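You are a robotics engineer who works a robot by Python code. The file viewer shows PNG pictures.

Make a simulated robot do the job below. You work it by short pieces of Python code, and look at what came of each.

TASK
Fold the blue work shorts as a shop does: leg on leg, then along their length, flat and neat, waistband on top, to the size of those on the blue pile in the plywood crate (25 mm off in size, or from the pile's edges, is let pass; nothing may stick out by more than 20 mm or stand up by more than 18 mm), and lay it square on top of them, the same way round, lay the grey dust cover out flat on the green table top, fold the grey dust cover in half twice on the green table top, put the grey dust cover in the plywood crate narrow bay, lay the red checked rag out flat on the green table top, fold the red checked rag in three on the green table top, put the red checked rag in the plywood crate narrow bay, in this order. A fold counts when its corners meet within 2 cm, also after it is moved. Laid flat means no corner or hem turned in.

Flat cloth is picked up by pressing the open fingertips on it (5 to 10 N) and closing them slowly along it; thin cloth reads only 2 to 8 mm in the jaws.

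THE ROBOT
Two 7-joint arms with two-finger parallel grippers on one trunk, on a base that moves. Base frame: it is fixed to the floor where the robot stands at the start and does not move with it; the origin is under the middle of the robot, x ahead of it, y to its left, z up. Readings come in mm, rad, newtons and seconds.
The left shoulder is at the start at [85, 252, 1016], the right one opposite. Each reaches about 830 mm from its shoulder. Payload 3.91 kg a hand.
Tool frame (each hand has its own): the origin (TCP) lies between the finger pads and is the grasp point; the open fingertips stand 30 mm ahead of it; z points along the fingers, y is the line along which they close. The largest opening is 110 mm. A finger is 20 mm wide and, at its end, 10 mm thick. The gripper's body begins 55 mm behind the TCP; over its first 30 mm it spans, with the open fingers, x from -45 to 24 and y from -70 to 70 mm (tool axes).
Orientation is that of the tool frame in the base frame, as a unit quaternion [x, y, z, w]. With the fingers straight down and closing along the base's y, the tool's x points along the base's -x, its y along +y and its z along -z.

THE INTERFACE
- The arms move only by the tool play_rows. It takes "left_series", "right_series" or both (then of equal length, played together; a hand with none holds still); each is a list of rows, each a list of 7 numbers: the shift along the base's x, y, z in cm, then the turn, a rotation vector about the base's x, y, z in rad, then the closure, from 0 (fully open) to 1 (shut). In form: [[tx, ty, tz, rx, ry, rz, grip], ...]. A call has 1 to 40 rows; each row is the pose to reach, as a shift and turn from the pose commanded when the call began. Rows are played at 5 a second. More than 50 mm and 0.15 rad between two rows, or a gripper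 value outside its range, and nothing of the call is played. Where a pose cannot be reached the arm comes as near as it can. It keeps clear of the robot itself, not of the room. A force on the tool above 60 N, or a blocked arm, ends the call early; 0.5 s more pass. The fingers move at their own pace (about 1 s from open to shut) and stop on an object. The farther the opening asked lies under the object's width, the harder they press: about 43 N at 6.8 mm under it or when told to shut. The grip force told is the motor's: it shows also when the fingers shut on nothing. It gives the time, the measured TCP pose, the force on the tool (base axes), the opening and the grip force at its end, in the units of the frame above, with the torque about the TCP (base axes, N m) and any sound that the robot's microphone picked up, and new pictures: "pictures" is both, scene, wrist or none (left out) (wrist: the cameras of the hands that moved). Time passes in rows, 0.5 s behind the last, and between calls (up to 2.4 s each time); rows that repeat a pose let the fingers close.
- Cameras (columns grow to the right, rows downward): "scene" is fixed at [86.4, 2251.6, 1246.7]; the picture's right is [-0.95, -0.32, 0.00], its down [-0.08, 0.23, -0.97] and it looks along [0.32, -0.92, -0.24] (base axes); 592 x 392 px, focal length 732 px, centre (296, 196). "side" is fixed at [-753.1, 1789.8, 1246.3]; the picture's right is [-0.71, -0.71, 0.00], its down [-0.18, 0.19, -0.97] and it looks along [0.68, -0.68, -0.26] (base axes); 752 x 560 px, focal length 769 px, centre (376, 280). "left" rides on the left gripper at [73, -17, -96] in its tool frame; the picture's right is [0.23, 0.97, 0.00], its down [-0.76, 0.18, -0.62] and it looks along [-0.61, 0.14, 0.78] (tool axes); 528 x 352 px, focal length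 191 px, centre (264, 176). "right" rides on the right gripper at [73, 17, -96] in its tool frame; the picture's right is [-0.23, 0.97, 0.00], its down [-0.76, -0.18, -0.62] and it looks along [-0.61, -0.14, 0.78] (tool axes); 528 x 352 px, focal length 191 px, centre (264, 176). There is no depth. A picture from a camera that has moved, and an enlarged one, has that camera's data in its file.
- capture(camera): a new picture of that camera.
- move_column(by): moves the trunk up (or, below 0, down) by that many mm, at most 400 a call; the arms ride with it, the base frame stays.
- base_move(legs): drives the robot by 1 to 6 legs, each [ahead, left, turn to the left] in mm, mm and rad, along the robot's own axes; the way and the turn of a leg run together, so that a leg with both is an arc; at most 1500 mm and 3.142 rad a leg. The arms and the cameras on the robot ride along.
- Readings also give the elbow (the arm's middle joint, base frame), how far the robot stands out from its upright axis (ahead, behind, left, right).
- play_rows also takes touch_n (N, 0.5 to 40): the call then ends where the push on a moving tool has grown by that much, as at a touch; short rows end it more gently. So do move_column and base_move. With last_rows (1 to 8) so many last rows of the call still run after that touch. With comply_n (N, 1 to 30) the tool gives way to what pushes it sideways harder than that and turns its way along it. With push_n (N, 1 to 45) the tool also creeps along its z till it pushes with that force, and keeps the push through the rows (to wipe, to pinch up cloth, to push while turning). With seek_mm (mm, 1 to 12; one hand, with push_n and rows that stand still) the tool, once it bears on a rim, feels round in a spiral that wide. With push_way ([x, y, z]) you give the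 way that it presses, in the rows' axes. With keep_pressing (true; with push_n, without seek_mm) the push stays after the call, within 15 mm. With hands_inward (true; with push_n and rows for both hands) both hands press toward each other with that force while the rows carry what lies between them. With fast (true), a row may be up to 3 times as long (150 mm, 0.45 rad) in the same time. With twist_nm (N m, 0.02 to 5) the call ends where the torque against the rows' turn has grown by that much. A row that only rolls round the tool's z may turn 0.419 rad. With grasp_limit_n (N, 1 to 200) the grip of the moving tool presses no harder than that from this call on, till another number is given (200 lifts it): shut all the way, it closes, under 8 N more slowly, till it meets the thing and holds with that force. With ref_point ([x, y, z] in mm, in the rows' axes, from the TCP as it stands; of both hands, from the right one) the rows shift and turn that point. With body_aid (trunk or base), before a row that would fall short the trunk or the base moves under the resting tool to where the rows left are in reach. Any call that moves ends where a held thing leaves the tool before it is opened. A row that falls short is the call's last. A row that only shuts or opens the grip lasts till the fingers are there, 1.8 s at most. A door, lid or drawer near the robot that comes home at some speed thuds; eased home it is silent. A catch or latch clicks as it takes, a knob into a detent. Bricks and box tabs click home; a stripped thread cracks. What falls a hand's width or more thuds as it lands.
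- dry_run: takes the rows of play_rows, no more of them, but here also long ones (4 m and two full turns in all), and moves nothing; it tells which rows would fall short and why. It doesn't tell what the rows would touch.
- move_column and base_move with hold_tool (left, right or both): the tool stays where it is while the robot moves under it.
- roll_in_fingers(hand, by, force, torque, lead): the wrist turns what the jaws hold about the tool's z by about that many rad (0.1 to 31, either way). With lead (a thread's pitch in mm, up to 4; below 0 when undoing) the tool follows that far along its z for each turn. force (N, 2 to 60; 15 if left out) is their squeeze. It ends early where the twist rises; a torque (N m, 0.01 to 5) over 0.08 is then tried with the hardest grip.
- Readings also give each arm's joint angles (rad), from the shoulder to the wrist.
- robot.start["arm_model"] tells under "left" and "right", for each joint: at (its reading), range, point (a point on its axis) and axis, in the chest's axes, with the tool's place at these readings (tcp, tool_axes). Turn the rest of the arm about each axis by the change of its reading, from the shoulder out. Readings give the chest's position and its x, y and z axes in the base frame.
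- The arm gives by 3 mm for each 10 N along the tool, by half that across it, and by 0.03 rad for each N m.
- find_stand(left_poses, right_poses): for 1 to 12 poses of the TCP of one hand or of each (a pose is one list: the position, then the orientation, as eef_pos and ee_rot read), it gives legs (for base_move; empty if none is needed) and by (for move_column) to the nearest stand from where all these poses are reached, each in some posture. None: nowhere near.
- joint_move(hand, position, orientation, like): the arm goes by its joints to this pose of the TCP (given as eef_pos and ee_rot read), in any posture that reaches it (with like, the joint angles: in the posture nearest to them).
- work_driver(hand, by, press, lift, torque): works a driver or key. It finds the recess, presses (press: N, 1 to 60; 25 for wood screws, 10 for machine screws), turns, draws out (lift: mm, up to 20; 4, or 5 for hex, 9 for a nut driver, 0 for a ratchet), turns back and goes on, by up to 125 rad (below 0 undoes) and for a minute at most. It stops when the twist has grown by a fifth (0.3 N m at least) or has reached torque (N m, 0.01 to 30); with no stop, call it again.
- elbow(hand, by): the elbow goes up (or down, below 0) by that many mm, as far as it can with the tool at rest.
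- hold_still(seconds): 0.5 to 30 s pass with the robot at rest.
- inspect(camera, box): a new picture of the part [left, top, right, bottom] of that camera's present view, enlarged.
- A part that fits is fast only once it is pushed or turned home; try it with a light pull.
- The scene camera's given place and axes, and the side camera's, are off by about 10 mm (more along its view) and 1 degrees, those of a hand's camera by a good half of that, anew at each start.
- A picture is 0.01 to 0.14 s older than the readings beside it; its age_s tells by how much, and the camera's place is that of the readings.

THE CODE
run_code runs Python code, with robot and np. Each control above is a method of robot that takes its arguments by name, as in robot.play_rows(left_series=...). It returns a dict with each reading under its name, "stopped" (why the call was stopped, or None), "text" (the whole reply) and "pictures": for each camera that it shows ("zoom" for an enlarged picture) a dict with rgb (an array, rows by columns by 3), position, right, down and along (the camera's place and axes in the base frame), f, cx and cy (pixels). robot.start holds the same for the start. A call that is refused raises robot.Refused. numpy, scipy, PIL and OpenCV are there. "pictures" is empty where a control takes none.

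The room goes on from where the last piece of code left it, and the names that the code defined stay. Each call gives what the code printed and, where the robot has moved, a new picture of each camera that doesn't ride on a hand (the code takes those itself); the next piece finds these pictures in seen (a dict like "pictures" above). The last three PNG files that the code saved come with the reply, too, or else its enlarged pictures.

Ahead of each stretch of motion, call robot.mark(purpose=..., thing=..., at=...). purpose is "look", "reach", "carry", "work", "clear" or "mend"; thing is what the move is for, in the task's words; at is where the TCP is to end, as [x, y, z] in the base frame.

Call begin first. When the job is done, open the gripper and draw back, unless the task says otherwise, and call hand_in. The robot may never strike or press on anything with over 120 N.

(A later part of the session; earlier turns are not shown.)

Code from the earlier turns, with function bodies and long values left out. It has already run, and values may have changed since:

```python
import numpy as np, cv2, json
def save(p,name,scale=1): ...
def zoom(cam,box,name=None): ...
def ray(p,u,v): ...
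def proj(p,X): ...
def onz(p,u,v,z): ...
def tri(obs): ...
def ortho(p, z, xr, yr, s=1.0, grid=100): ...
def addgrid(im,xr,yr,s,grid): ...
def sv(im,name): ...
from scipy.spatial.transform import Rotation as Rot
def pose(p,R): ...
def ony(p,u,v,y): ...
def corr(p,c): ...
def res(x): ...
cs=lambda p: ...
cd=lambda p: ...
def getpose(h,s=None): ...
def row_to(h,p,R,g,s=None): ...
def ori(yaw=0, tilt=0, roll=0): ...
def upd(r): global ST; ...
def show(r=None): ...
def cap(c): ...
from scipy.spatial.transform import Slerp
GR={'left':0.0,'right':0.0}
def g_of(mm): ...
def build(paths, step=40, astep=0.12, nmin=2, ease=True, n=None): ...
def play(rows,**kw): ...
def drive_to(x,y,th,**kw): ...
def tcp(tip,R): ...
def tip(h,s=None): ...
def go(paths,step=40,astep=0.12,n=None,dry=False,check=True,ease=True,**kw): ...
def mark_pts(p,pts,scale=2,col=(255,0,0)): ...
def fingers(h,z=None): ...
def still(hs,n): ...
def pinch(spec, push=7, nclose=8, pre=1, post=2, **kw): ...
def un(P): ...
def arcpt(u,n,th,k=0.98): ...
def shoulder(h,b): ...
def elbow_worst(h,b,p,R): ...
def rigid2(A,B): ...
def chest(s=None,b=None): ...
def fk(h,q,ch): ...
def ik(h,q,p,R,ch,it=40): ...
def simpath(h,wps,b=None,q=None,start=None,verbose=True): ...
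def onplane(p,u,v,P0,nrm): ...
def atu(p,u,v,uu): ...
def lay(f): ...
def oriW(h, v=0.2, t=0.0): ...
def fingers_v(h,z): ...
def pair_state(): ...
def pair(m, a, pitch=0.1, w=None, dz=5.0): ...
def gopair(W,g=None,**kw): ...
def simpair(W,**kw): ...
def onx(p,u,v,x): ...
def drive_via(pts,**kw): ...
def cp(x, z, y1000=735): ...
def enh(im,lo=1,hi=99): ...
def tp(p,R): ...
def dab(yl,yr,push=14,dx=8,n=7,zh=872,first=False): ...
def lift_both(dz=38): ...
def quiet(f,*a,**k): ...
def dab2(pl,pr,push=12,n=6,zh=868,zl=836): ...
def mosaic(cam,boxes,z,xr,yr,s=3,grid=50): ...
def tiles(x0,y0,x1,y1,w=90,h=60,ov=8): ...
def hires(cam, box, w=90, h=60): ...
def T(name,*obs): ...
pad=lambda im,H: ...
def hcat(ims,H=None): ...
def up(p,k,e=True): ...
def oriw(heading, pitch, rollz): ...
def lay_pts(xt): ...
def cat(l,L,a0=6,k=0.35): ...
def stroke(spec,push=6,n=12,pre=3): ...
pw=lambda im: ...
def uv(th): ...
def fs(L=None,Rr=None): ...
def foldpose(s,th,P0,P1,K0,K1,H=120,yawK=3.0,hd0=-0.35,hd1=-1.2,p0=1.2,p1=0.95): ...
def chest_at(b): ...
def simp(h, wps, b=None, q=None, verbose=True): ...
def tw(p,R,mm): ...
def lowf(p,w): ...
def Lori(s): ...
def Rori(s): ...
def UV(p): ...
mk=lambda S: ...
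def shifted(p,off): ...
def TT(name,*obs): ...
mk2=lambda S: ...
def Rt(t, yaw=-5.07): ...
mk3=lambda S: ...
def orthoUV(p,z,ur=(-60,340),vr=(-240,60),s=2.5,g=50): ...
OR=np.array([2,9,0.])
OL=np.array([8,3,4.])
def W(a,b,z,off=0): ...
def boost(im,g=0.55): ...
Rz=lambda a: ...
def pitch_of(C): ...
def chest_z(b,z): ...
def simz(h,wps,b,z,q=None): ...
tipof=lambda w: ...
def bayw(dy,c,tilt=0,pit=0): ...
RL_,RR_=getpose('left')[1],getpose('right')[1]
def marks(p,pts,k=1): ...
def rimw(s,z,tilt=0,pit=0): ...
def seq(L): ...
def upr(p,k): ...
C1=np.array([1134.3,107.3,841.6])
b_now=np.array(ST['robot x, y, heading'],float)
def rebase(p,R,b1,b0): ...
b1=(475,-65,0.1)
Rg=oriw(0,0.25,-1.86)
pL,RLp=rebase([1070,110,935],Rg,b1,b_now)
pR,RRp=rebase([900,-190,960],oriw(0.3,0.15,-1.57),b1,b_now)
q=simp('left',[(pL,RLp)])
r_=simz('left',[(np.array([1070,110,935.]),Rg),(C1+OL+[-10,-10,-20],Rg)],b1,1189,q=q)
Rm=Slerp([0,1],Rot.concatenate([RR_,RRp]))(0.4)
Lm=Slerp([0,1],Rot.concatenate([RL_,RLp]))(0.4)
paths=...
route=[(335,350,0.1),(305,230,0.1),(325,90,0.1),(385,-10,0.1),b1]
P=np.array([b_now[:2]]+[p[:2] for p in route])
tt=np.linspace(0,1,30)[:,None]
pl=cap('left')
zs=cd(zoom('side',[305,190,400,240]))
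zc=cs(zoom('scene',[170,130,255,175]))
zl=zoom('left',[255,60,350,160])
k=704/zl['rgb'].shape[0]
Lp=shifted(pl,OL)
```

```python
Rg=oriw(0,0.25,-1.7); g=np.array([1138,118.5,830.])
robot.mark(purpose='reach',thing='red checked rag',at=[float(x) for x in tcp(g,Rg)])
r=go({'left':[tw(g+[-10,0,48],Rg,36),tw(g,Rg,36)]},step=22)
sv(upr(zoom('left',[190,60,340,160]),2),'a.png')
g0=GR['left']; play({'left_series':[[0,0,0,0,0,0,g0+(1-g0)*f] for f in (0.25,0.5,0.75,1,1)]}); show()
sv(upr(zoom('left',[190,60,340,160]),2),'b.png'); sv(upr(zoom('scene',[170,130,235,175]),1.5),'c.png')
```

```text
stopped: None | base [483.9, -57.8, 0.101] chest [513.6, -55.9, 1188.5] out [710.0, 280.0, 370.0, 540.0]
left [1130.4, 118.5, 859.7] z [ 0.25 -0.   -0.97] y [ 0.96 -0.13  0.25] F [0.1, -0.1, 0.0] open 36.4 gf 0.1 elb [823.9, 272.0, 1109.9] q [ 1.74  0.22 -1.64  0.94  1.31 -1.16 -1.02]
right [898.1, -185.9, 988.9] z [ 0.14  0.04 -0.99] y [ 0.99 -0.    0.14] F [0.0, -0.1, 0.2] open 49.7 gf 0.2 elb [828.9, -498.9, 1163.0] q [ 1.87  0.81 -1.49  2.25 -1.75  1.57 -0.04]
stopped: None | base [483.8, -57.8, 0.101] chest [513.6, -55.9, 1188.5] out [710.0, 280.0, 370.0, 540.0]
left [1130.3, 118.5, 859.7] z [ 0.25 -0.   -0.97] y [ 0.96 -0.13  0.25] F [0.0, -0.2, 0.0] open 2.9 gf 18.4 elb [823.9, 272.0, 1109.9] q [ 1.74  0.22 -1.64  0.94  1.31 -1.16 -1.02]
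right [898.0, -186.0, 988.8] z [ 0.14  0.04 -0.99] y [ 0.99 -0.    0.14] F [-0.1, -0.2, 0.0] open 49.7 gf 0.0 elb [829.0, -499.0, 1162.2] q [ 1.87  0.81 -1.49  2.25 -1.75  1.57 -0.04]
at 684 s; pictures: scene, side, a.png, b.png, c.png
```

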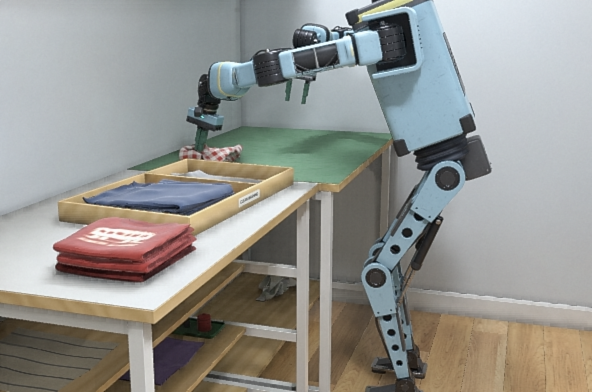

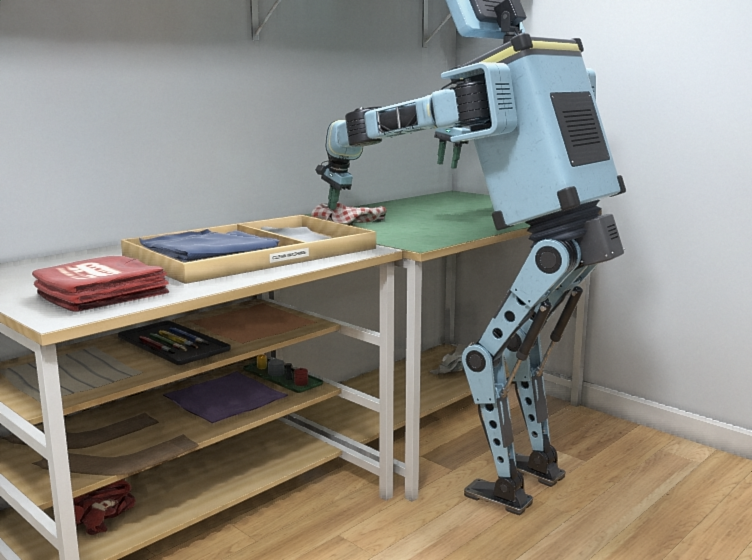

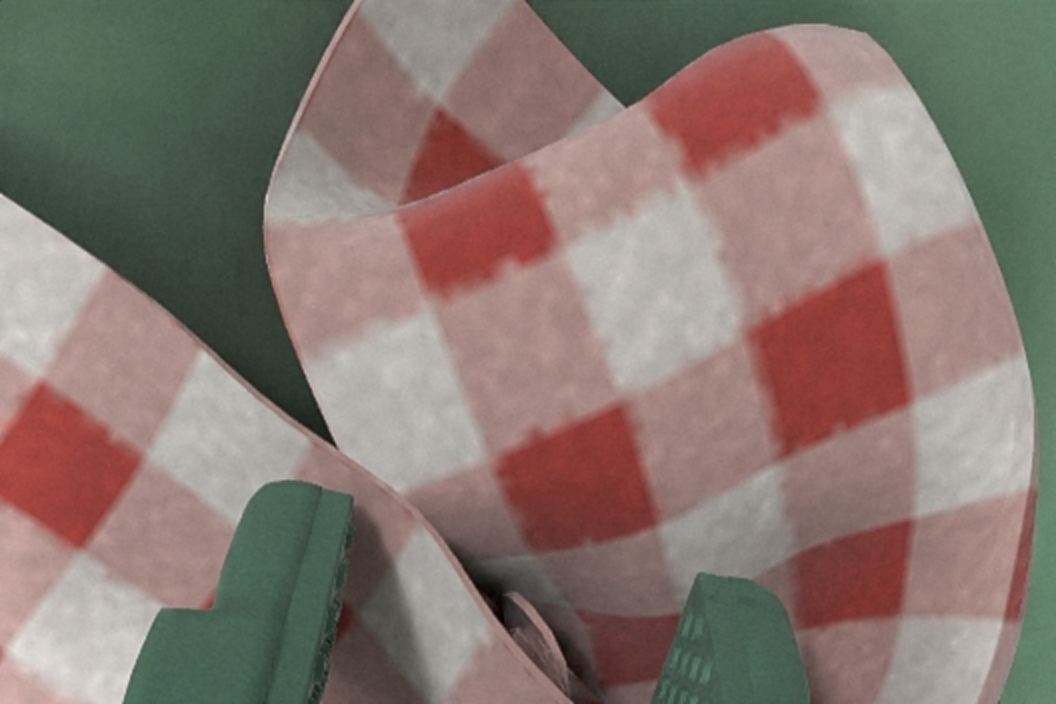

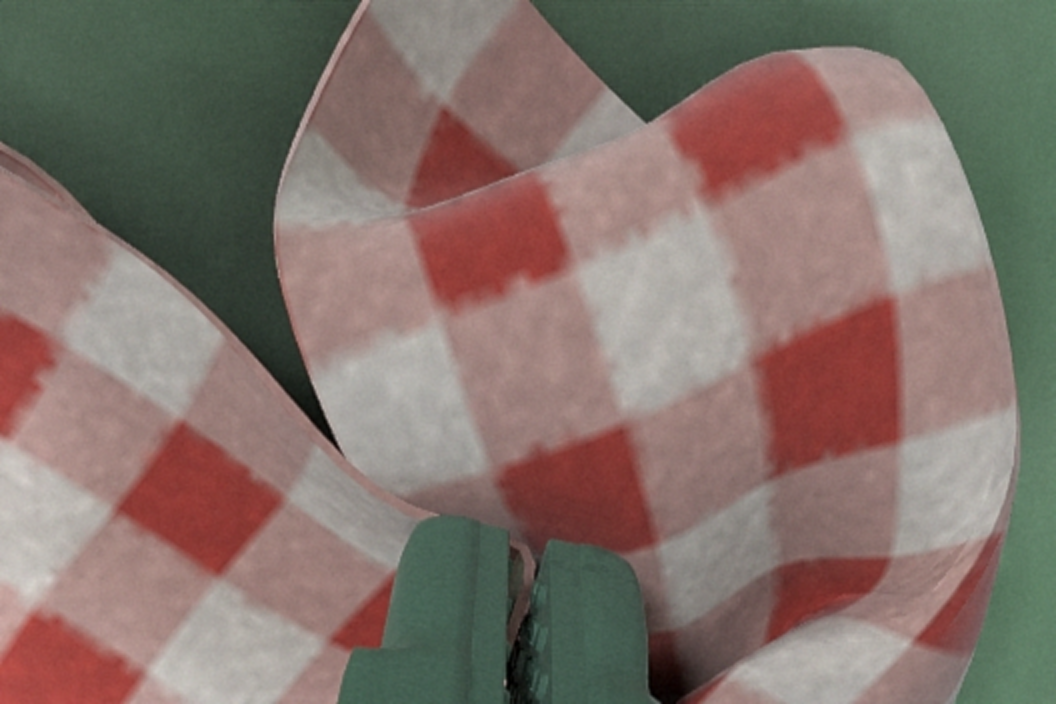

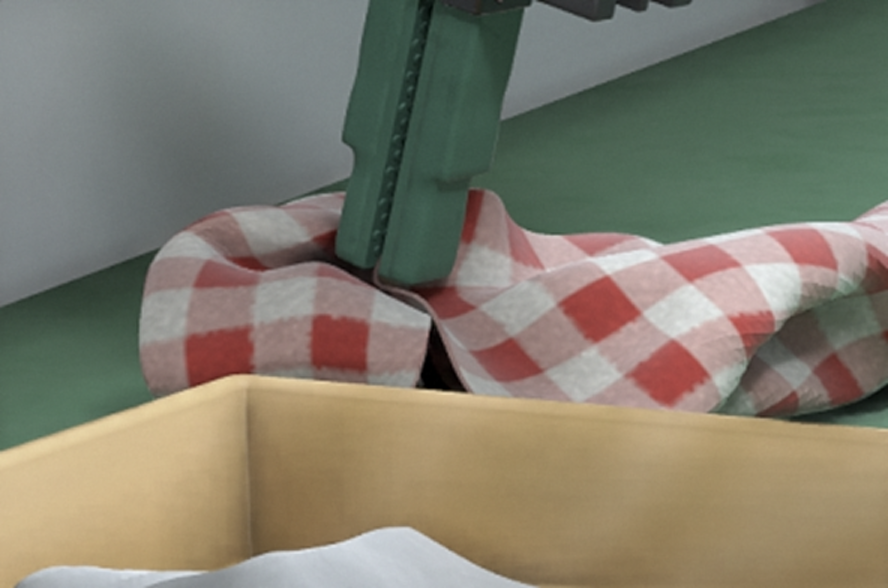

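```python
robot.mark(purpose='work',thing='red checked rag',at=[1080,118,960])
r=go({'left':[tp(np.array([1125,119,870.]),Rg),tp(np.array([1095,120,930.]),Rg)]},step=25)
sv(upr(zoom('left',[150,30,390,190]),2),'a.png'); zc=cs(zoom('scene',[160,95,265,175])); zs=cd(zoom('side',[295,160,400,240])); sv(upr(zc,1.6),'b.png'); sv(upr(zs,1.3),'c.png')
```

```text
stopped: None | base [483.8, -57.8, 0.101] chest [513.9, -55.8, 1188.0] out [670.0, 280.0, 420.0, 540.0]
left [1087.5, 121.1, 958.5] z [ 0.25  0.   -0.97] y [ 0.96 -0.13  0.25] F [0.1, -0.2, 0.0] open 2.9 gf 18.1 elb [814.0, 328.9, 1168.0] q [ 1.92  0.39 -1.64  1.33  1.37 -1.32 -0.83]
right [897.9, -186.0, 988.1] z [ 0.14  0.04 -0.99] y [ 0.99 -0.    0.14] F [-0.3, 0.1, 0.1] open 49.7 gf 0.1 elb [829.0, -499.0, 1162.2] q [ 1.87  0.81 -1.49  2.25 -1.75  1.57 -0.04]
at 686 s; pictures: scene, side, a.png, b.png, c.png
```

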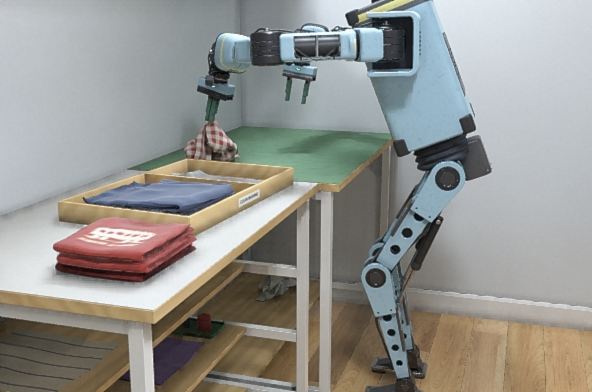

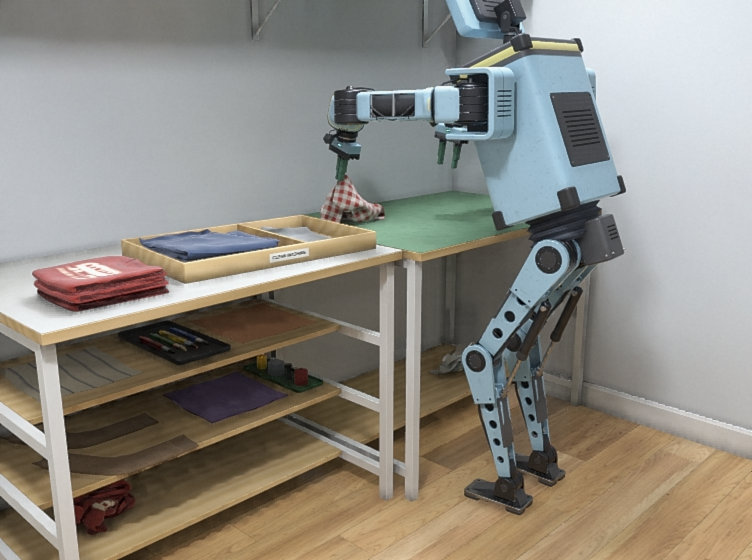

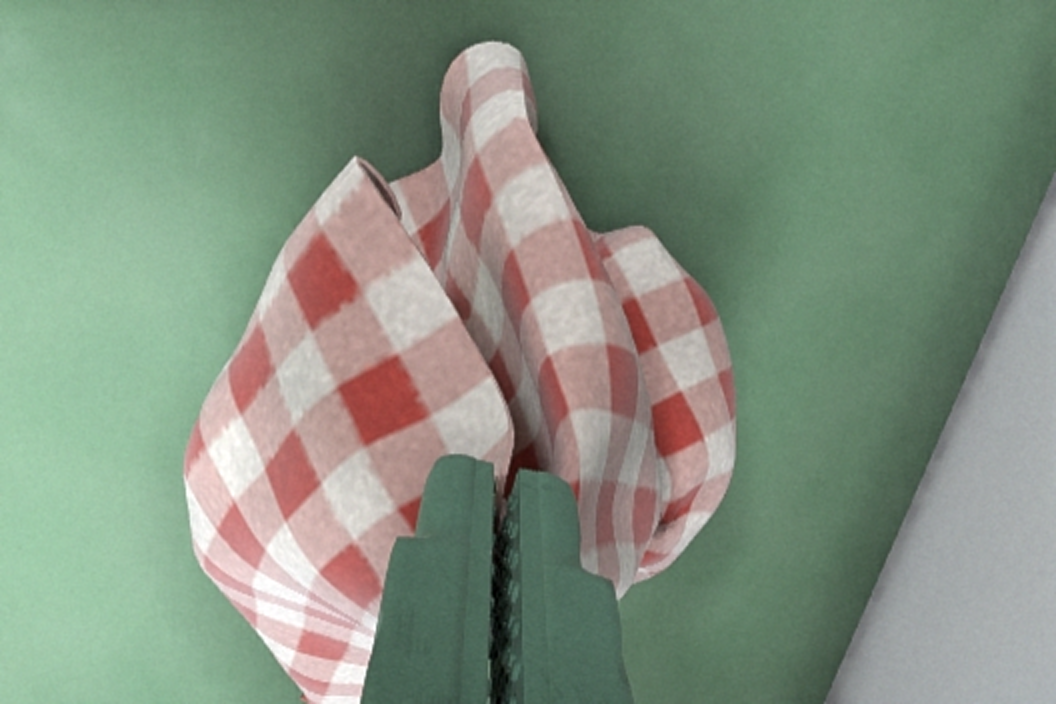

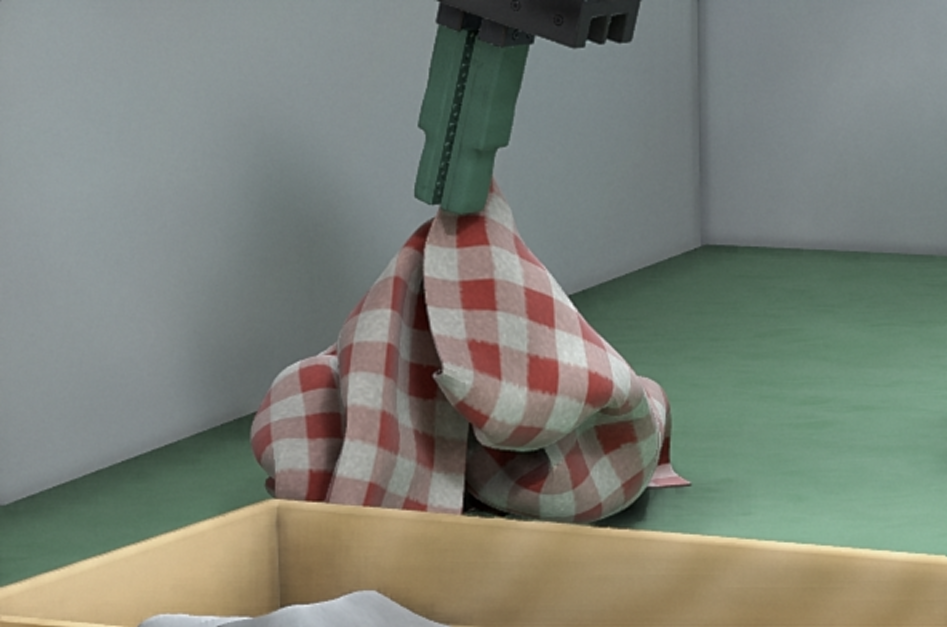

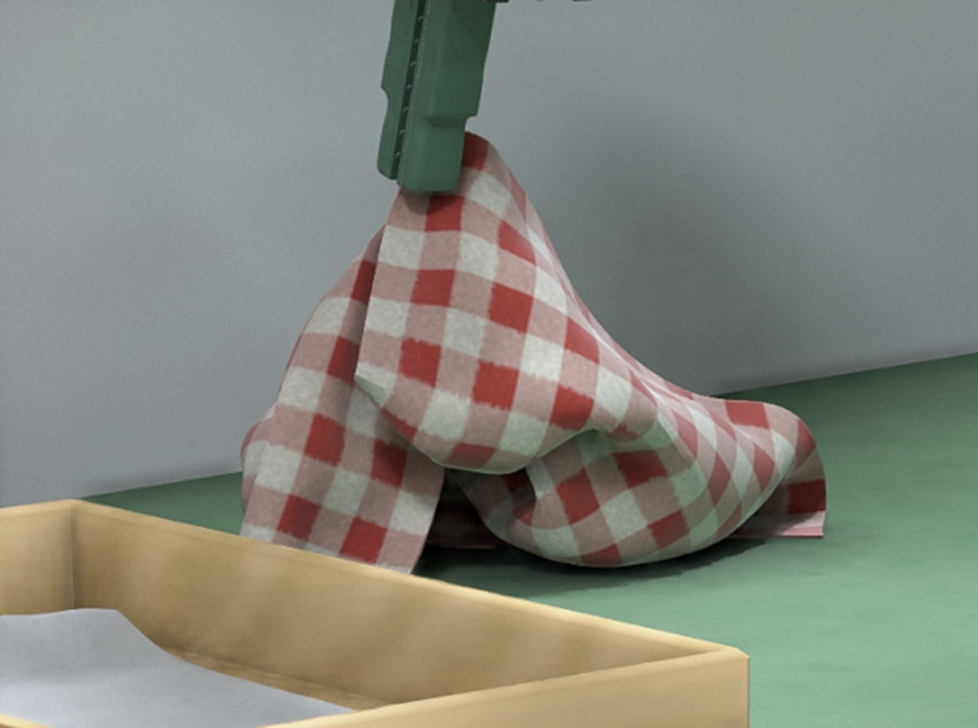

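```python
RLh=oriw(0,0.3,-1.57)
Rq=Rot.from_rotvec([1.15,0,0])*ori(-1.57)
Rq0=Rot.from_rotvec([0.5,0,0])*ori(-1.57)
paths={'left':[tp(np.array([1040,95,1050.]),Rg),tp(np.array([965,60,1185.]),RLh)],'right':[tw(np.array([925,-190,950.]),Rq0,50),tw(np.array([945,-130,915.]),Rq,50)]}
simp('right',[tipof(w) for w in paths['right']]); simp('left',[tipof(w) for w in paths['left']])
robot.mark(purpose='work',thing='red checked rag',at=[956,60,1214])
r=go(paths,step=28)
pr=cap('right'); zc=cs(zoom('scene',[170,20,370,175])); zs=cd(zoom('side',[290,75,500,245])); sv(upr(pr,2),'a.png'); sv(upr(zc,1.75),'b.png'); sv(upr(zs,1.4),'c.png')
```

```text
right q [ 1.23  1.02 -1.2   1.88 -0.93  0.68 -1.24] margin 0.29 j4 err 0 elbow [ 741. -556. 1058.] min y -567 z 1058
  left q [ 2.34  0.41 -1.4   1.7   1.69 -1.73 -0.36] margin 0.27 j6 err 0 elbow [ 786.  332. 1304.] min y 332 z 1184
stopped: None | base [483.8, -57.8, 0.101] chest [513.8, -55.9, 1188.4] out [520.0, 280.0, 420.0, 600.0]
left [956.0, 58.6, 1213.9] z [ 0.29  0.   -0.96] y [0.96 0.01 0.29] F [0.0, -0.3, -0.3] open 2.9 gf 18.0 elb [787.0, 331.0, 1304.0] q [ 2.34  0.41 -1.4   1.7   1.68 -1.74 -0.36]
right [945.4, -156.9, 928.2] z [-0.    0.91 -0.41] y [1. 0. 0.] F [0.4, -0.4, 0.4] open 49.7 gf 0.1 elb [741.0, -556.1, 1058.0] q [ 1.24  1.02 -1.2   1.88 -0.94  0.69 -1.24]
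at 689 s; pictures: scene, side, a.png, b.png, c.png
```

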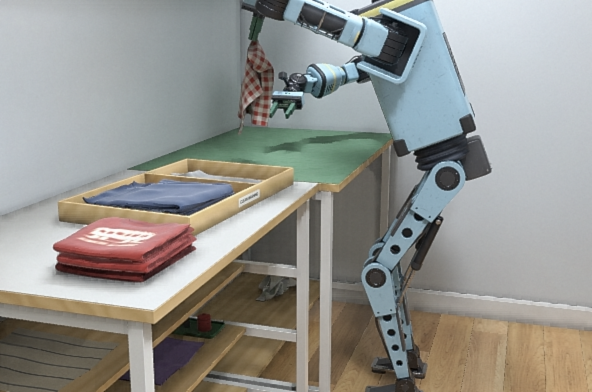

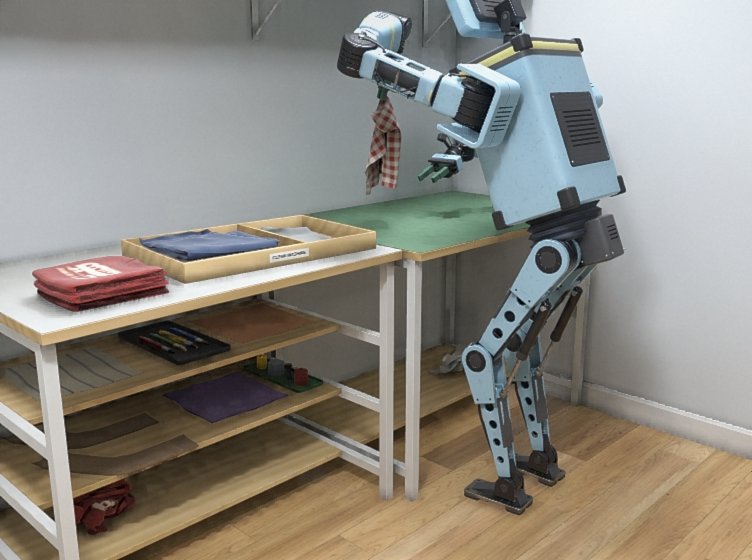

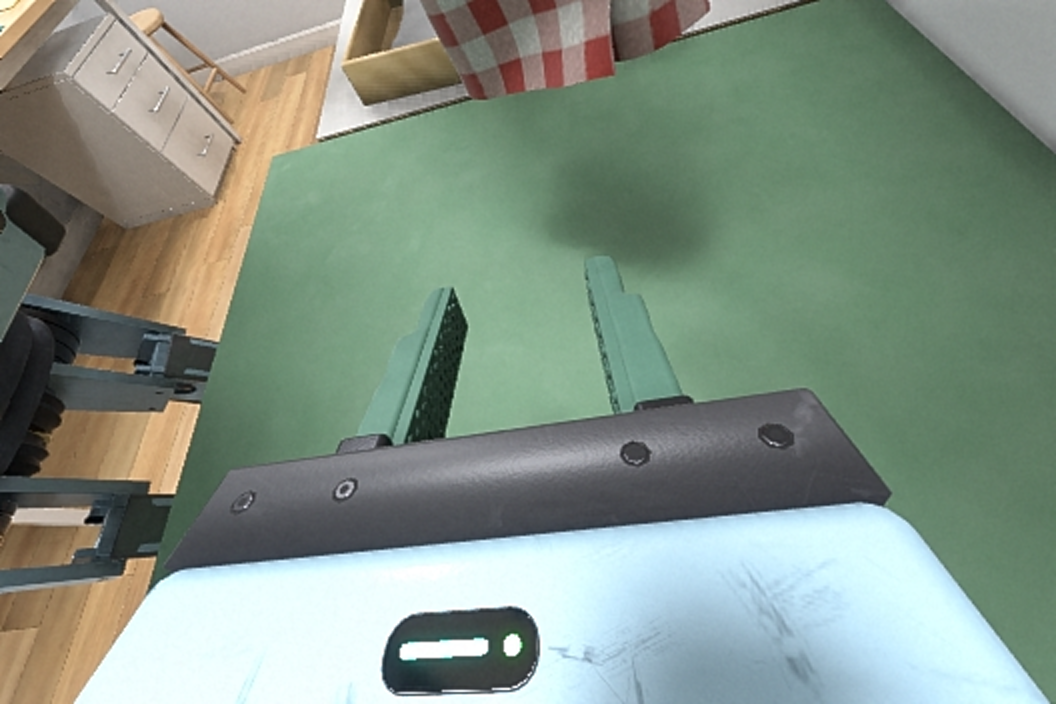

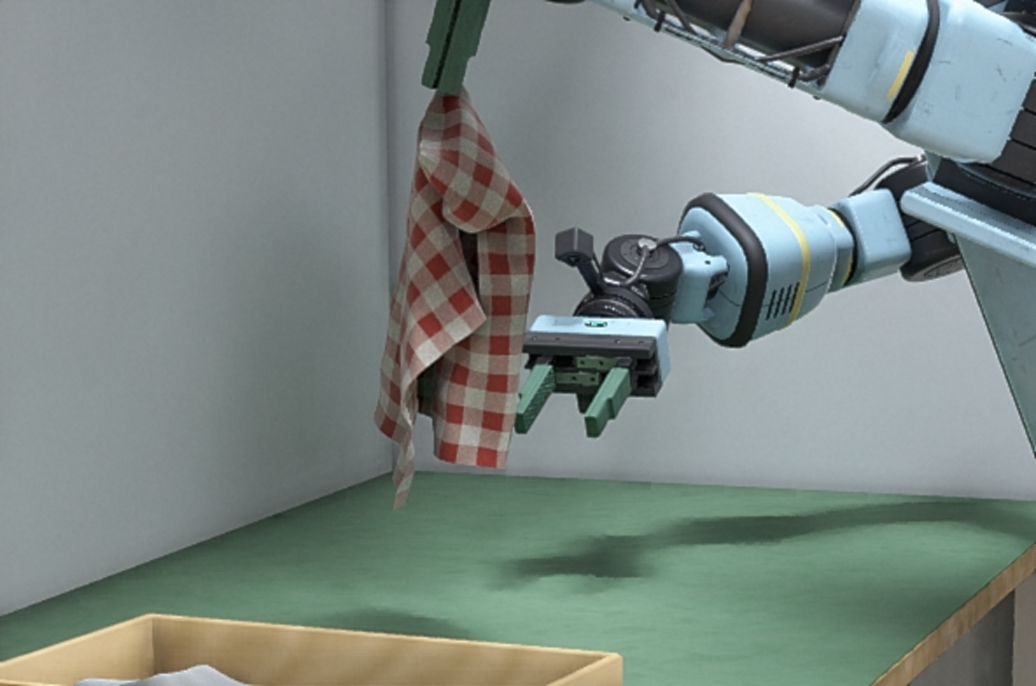

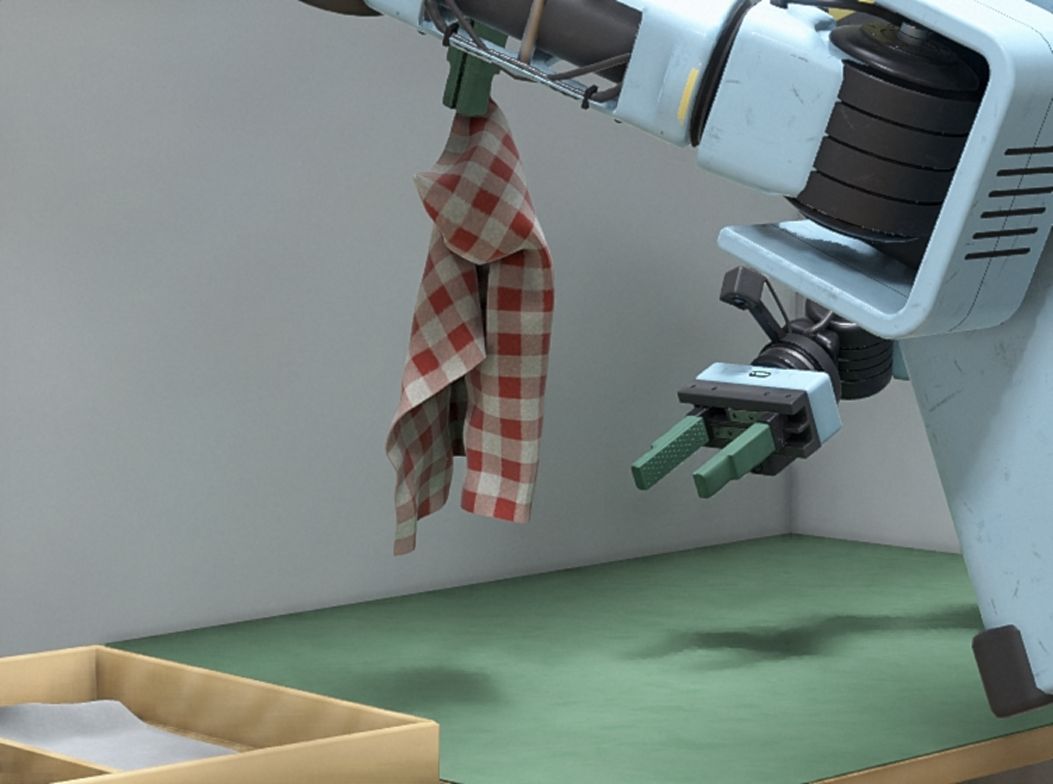

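```python
zr=zoom('right',[200,0,380,70]); pl=cap('left'); zl=zoom('left',[200,60,360,200])
zs2=cd(zoom('side',[355,140,420,200])); zc2=cs(zoom('scene',[230,90,290,140]))
sv(upr(zr,2),'a.png'); sv(upr(zl,2),'b.png'); sv(hcat([upr(zs2,1),upr(zc2,560/392)]),'c.png')
```

```text
at 691 s; pictures: a.png, b.png, c.png
```

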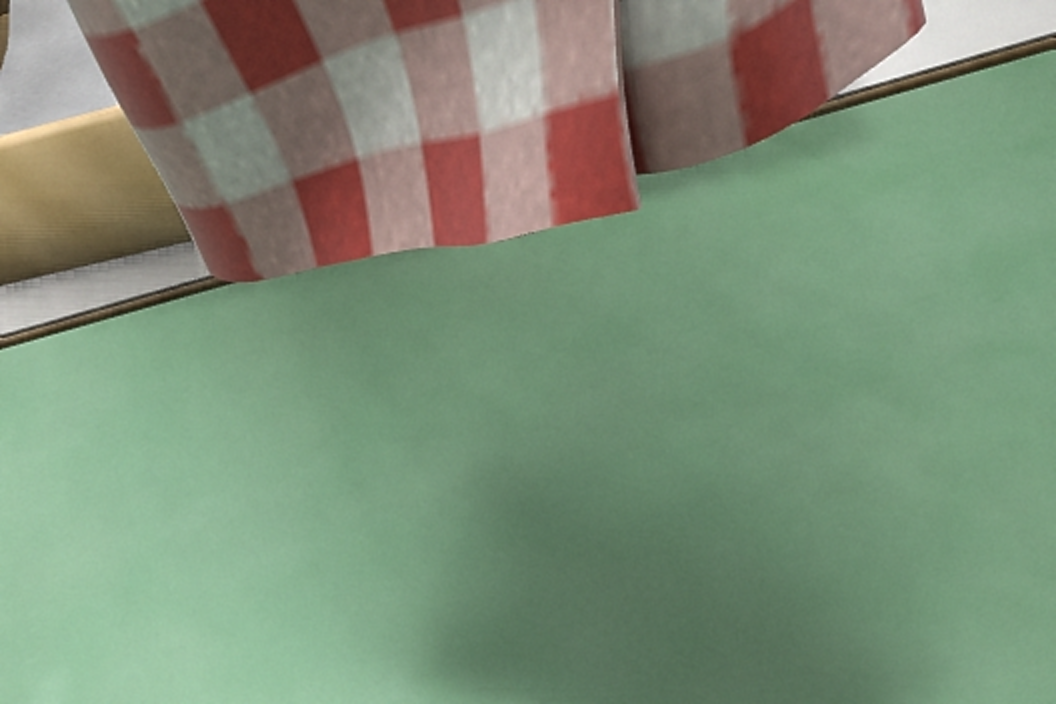

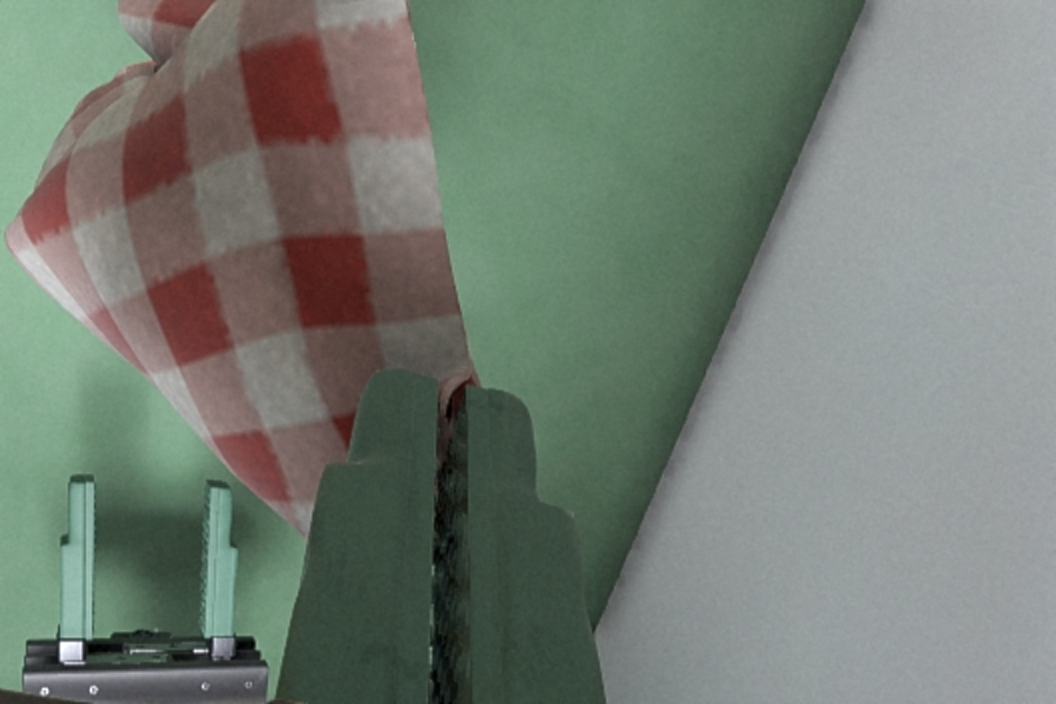

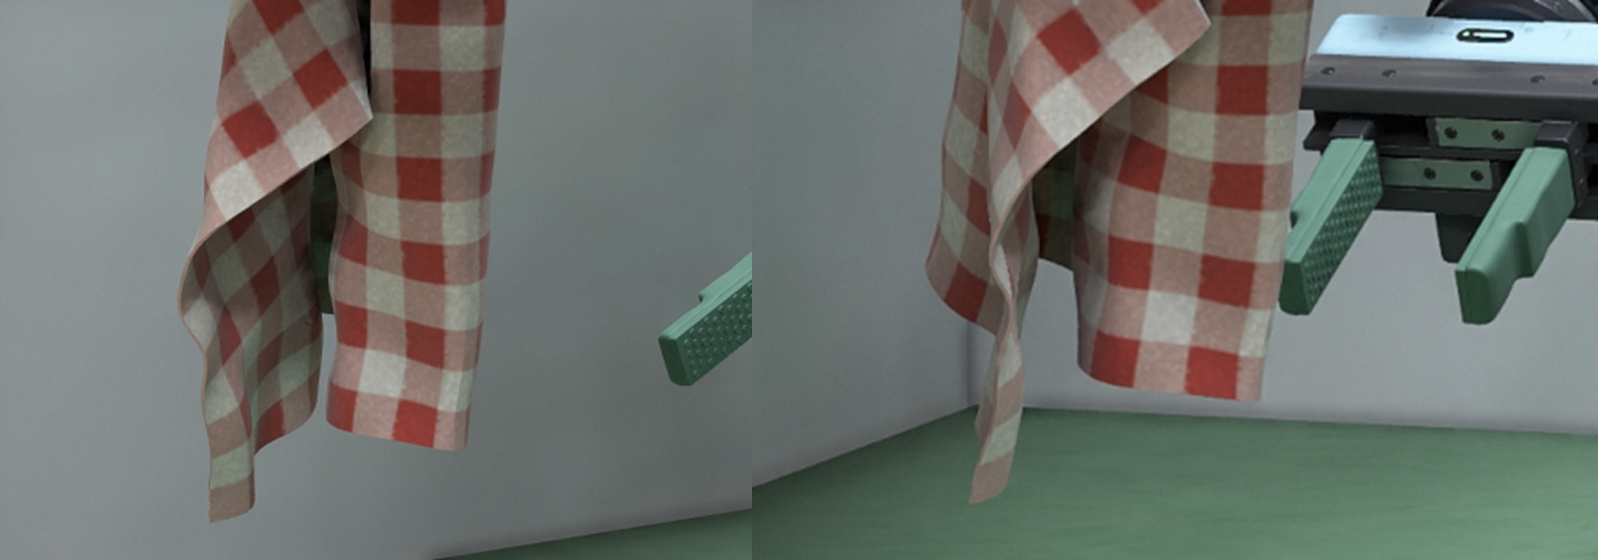

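```python
kc=560/392; w0=752
T('C3',(zs2,1,372,118),(zc2,kc,1211-w0,22))
T('C4',(zs2,1,211,521),(zc2,kc,970-w0,503))
T('tube red1 bottom left',(zs2,1,398,441),(zc2,kc,1183-w0,392))
T('tube red1 bottom right',(zs2,1,435,448),(zc2,kc,1227-w0,397))
T('tube red0 bottom right',(zs2,1,352,429),(zc2,kc,1133-w0,387))
T('tube edge',(zs2,1,467,445),(zc2,kc,1262-w0,400))
Rr_=shifted(zr,OR)
for z in (905,910,915,920):
    print(z,[onz(Rr_,u_/2,v_/2,z).round(0)[:2] for u_,v_ in [(639,209),(555,225),(487,243),(432,247),(372,257),(315,266),(262,280),(215,278)]])
print(tip('left')-OL, zr['position'])
```

```text
C3 (array([ 918.6,   73. , 1019.1]), [0.0, 0.0])
C4 (array([994. ,  73.2, 877.1]), [0.1, 0.1])
tube red1 bottom left (array([942.1,  35. , 906.6]), [0.6, 0.6])
tube red1 bottom right (array([930.8,  28.6, 904.8]), [0.6, 0.6])
tube red0 bottom right (array([953.6,  45.7, 909.7]), [0.2, 0.2])
tube edge (array([922.5,  21.6, 904.7]), [0.7, 0.7])
905 [array([1007.,   11.]), array([991.,  13.]), array([978.,  14.]), array([967.,  17.]), array([955.,  20.]), array([944.,  22.]), array([932.,  23.]), array([922.,  28.])]
910 [array([1005.,    2.]), array([990.,   4.]), array([977.,   4.]), array([967.,   8.]), array([955.,  10.]), array([944.,  13.]), array([933.,  13.]), array([924.,  18.])]
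915 [array([1003.,   -7.]), array([989.,  -5.]), array([977.,  -5.]), array([967.,  -1.]), array([956.,   1.]), array([945.,   3.]), array([934.,   4.]), array([925.,   9.])]
920 [array([1002.,  -16.]), array([988., -14.]), array([976., -14.]), array([967., -11.]), array([956.,  -8.]), array([945.,  -6.]), array([936.,  -6.]), array([927.,  -1.])]
[ 956.848   55.674 1181.234] [ 962.4 -214.2 1034.1]
at 691 s; pictures: none, as the robot has not moved
```

```python
RL2=Rot.from_rotvec([0,0,-1.35])*RLh
Rq=Rot.from_rotvec([1.68,0,0])*ori(-1.57)
paths={'left':[tp(np.array([965,60,1218.]),RL2)],'right':[tw(np.array([925,-75,950.]),Rq,50)]}
simp('right',[tipof(w) for w in paths['right']]); simp('left',[tipof(w) for w in paths['left']])
robot.mark(purpose='reach',thing='red checked rag',at=[922,-10,950])
r=go(paths,step=28,astep=0.11)
pr=cap('right'); zc=cs(zoom('scene',[200,10,350,140])); zs=cd(zoom('side',[330,70,490,210])); sv(upr(pr,2),'a.png'); sv(upr(zc,1.75),'b.png'); sv(upr(zs,1.4),'c.png')
```

```text
right q [ 0.84  0.79 -0.87  1.79 -0.49  0.73 -1.78] margin 0.65 j4 err 0 elbow [ 708. -510.  964.] min y -550 z 964
  left q [ 2.22  0.43 -1.18  1.48  1.88 -1.79 -1.83] margin 0.22 j6 err 0 elbow [ 794.  340. 1274.] min y 336 z 1274
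stopped: None | base [483.9, -57.8, 0.101] chest [513.5, -55.8, 1189.3] out [590.0, 280.0, 440.0, 550.0]
left [962.9, 69.3, 1246.9] z [ 0.07 -0.29 -0.95] y [ 0.21 -0.93  0.3 ] F [-0.2, 0.3, -1.1] open 2.5 gf 18.1 elb [793.0, 341.0, 1274.2] q [ 2.22  0.43 -1.18  1.48  1.88 -1.78 -1.83]
right [924.9, -104.8, 946.3] z [0.   0.99 0.11] y [ 1. -0. -0.] F [0.9, -0.4, 0.1] open 49.7 gf 0.0 elb [704.1, -506.9, 959.9] q [ 0.82  0.77 -0.84  1.79 -0.52  0.74 -1.77]
at 695 s; pictures: scene, side, a.png, b.png, c.png
```

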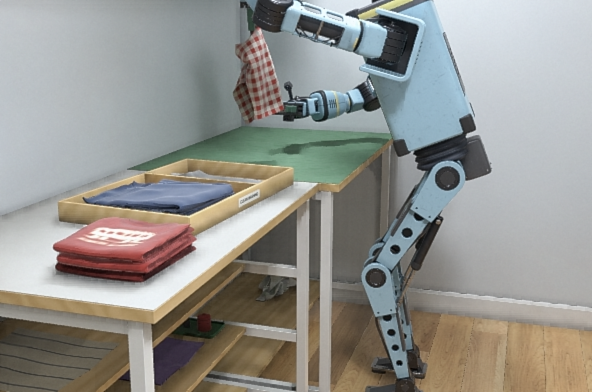

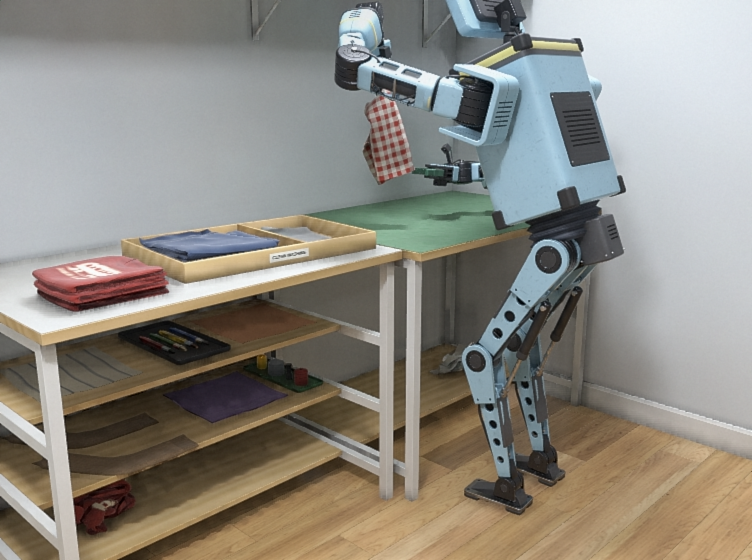

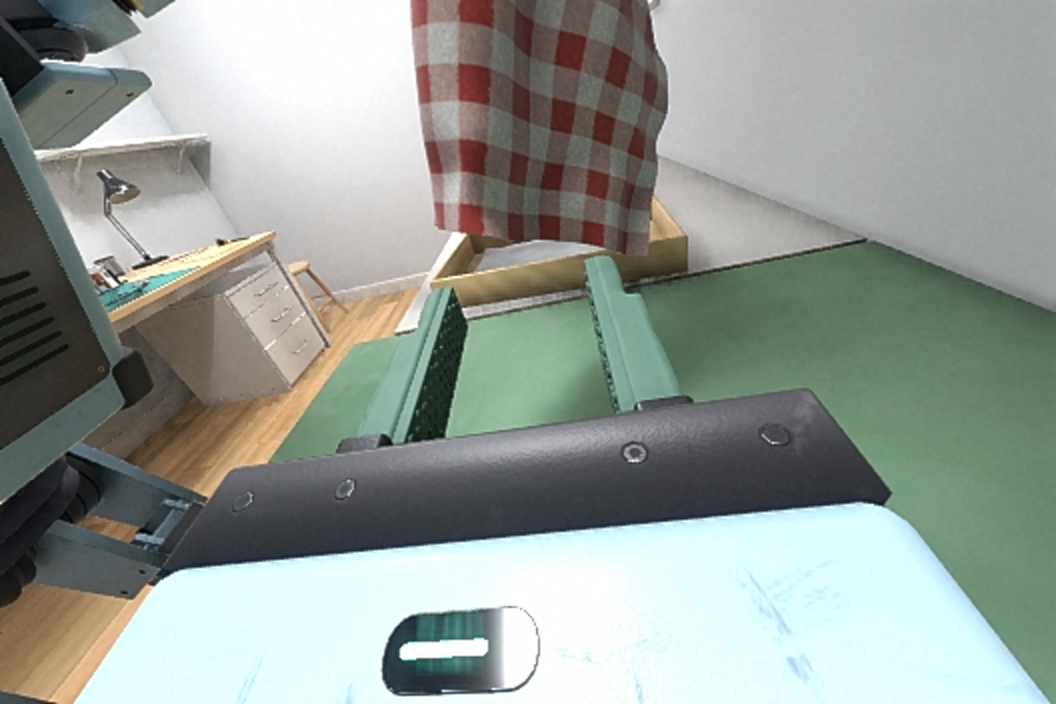

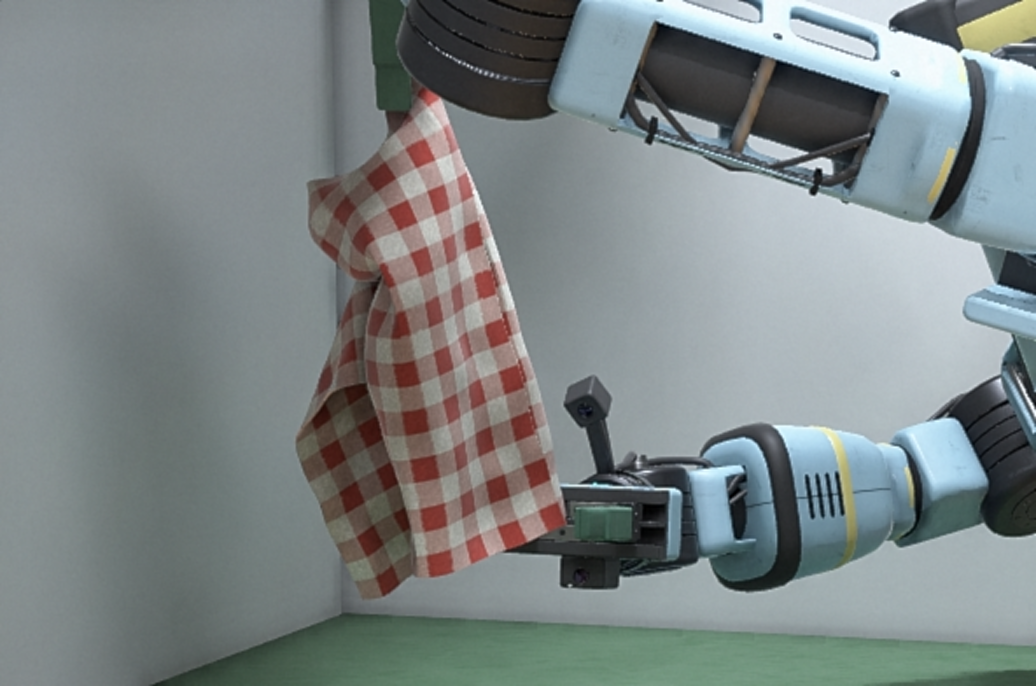

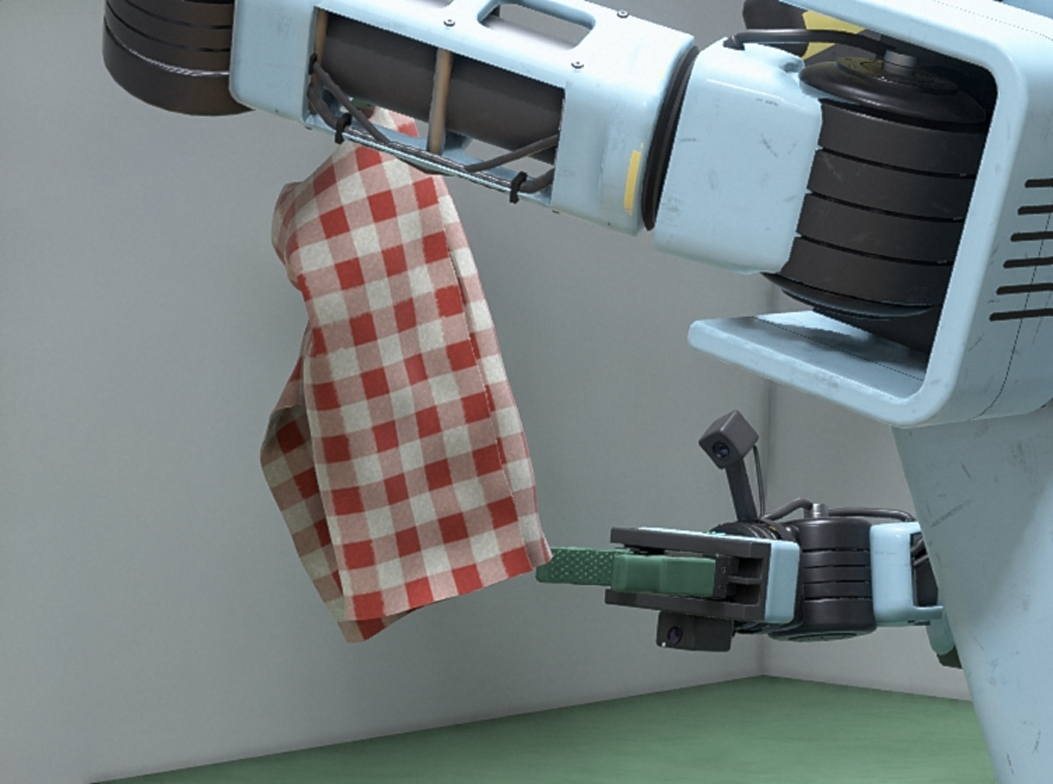

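```python
zr=zoom('right',[180,40,350,153]); zc=cs(zoom('scene',[235,85,305,131])); zs=cd(zoom('side',[365,140,435,192]))
sv(upr(zr,2),'a.png'); sv(upr(zc,1.75),'b.png'); sv(upr(zs,1.4),'c.png')
```

```text
at 696 s; pictures: a.png, b.png, c.png
```

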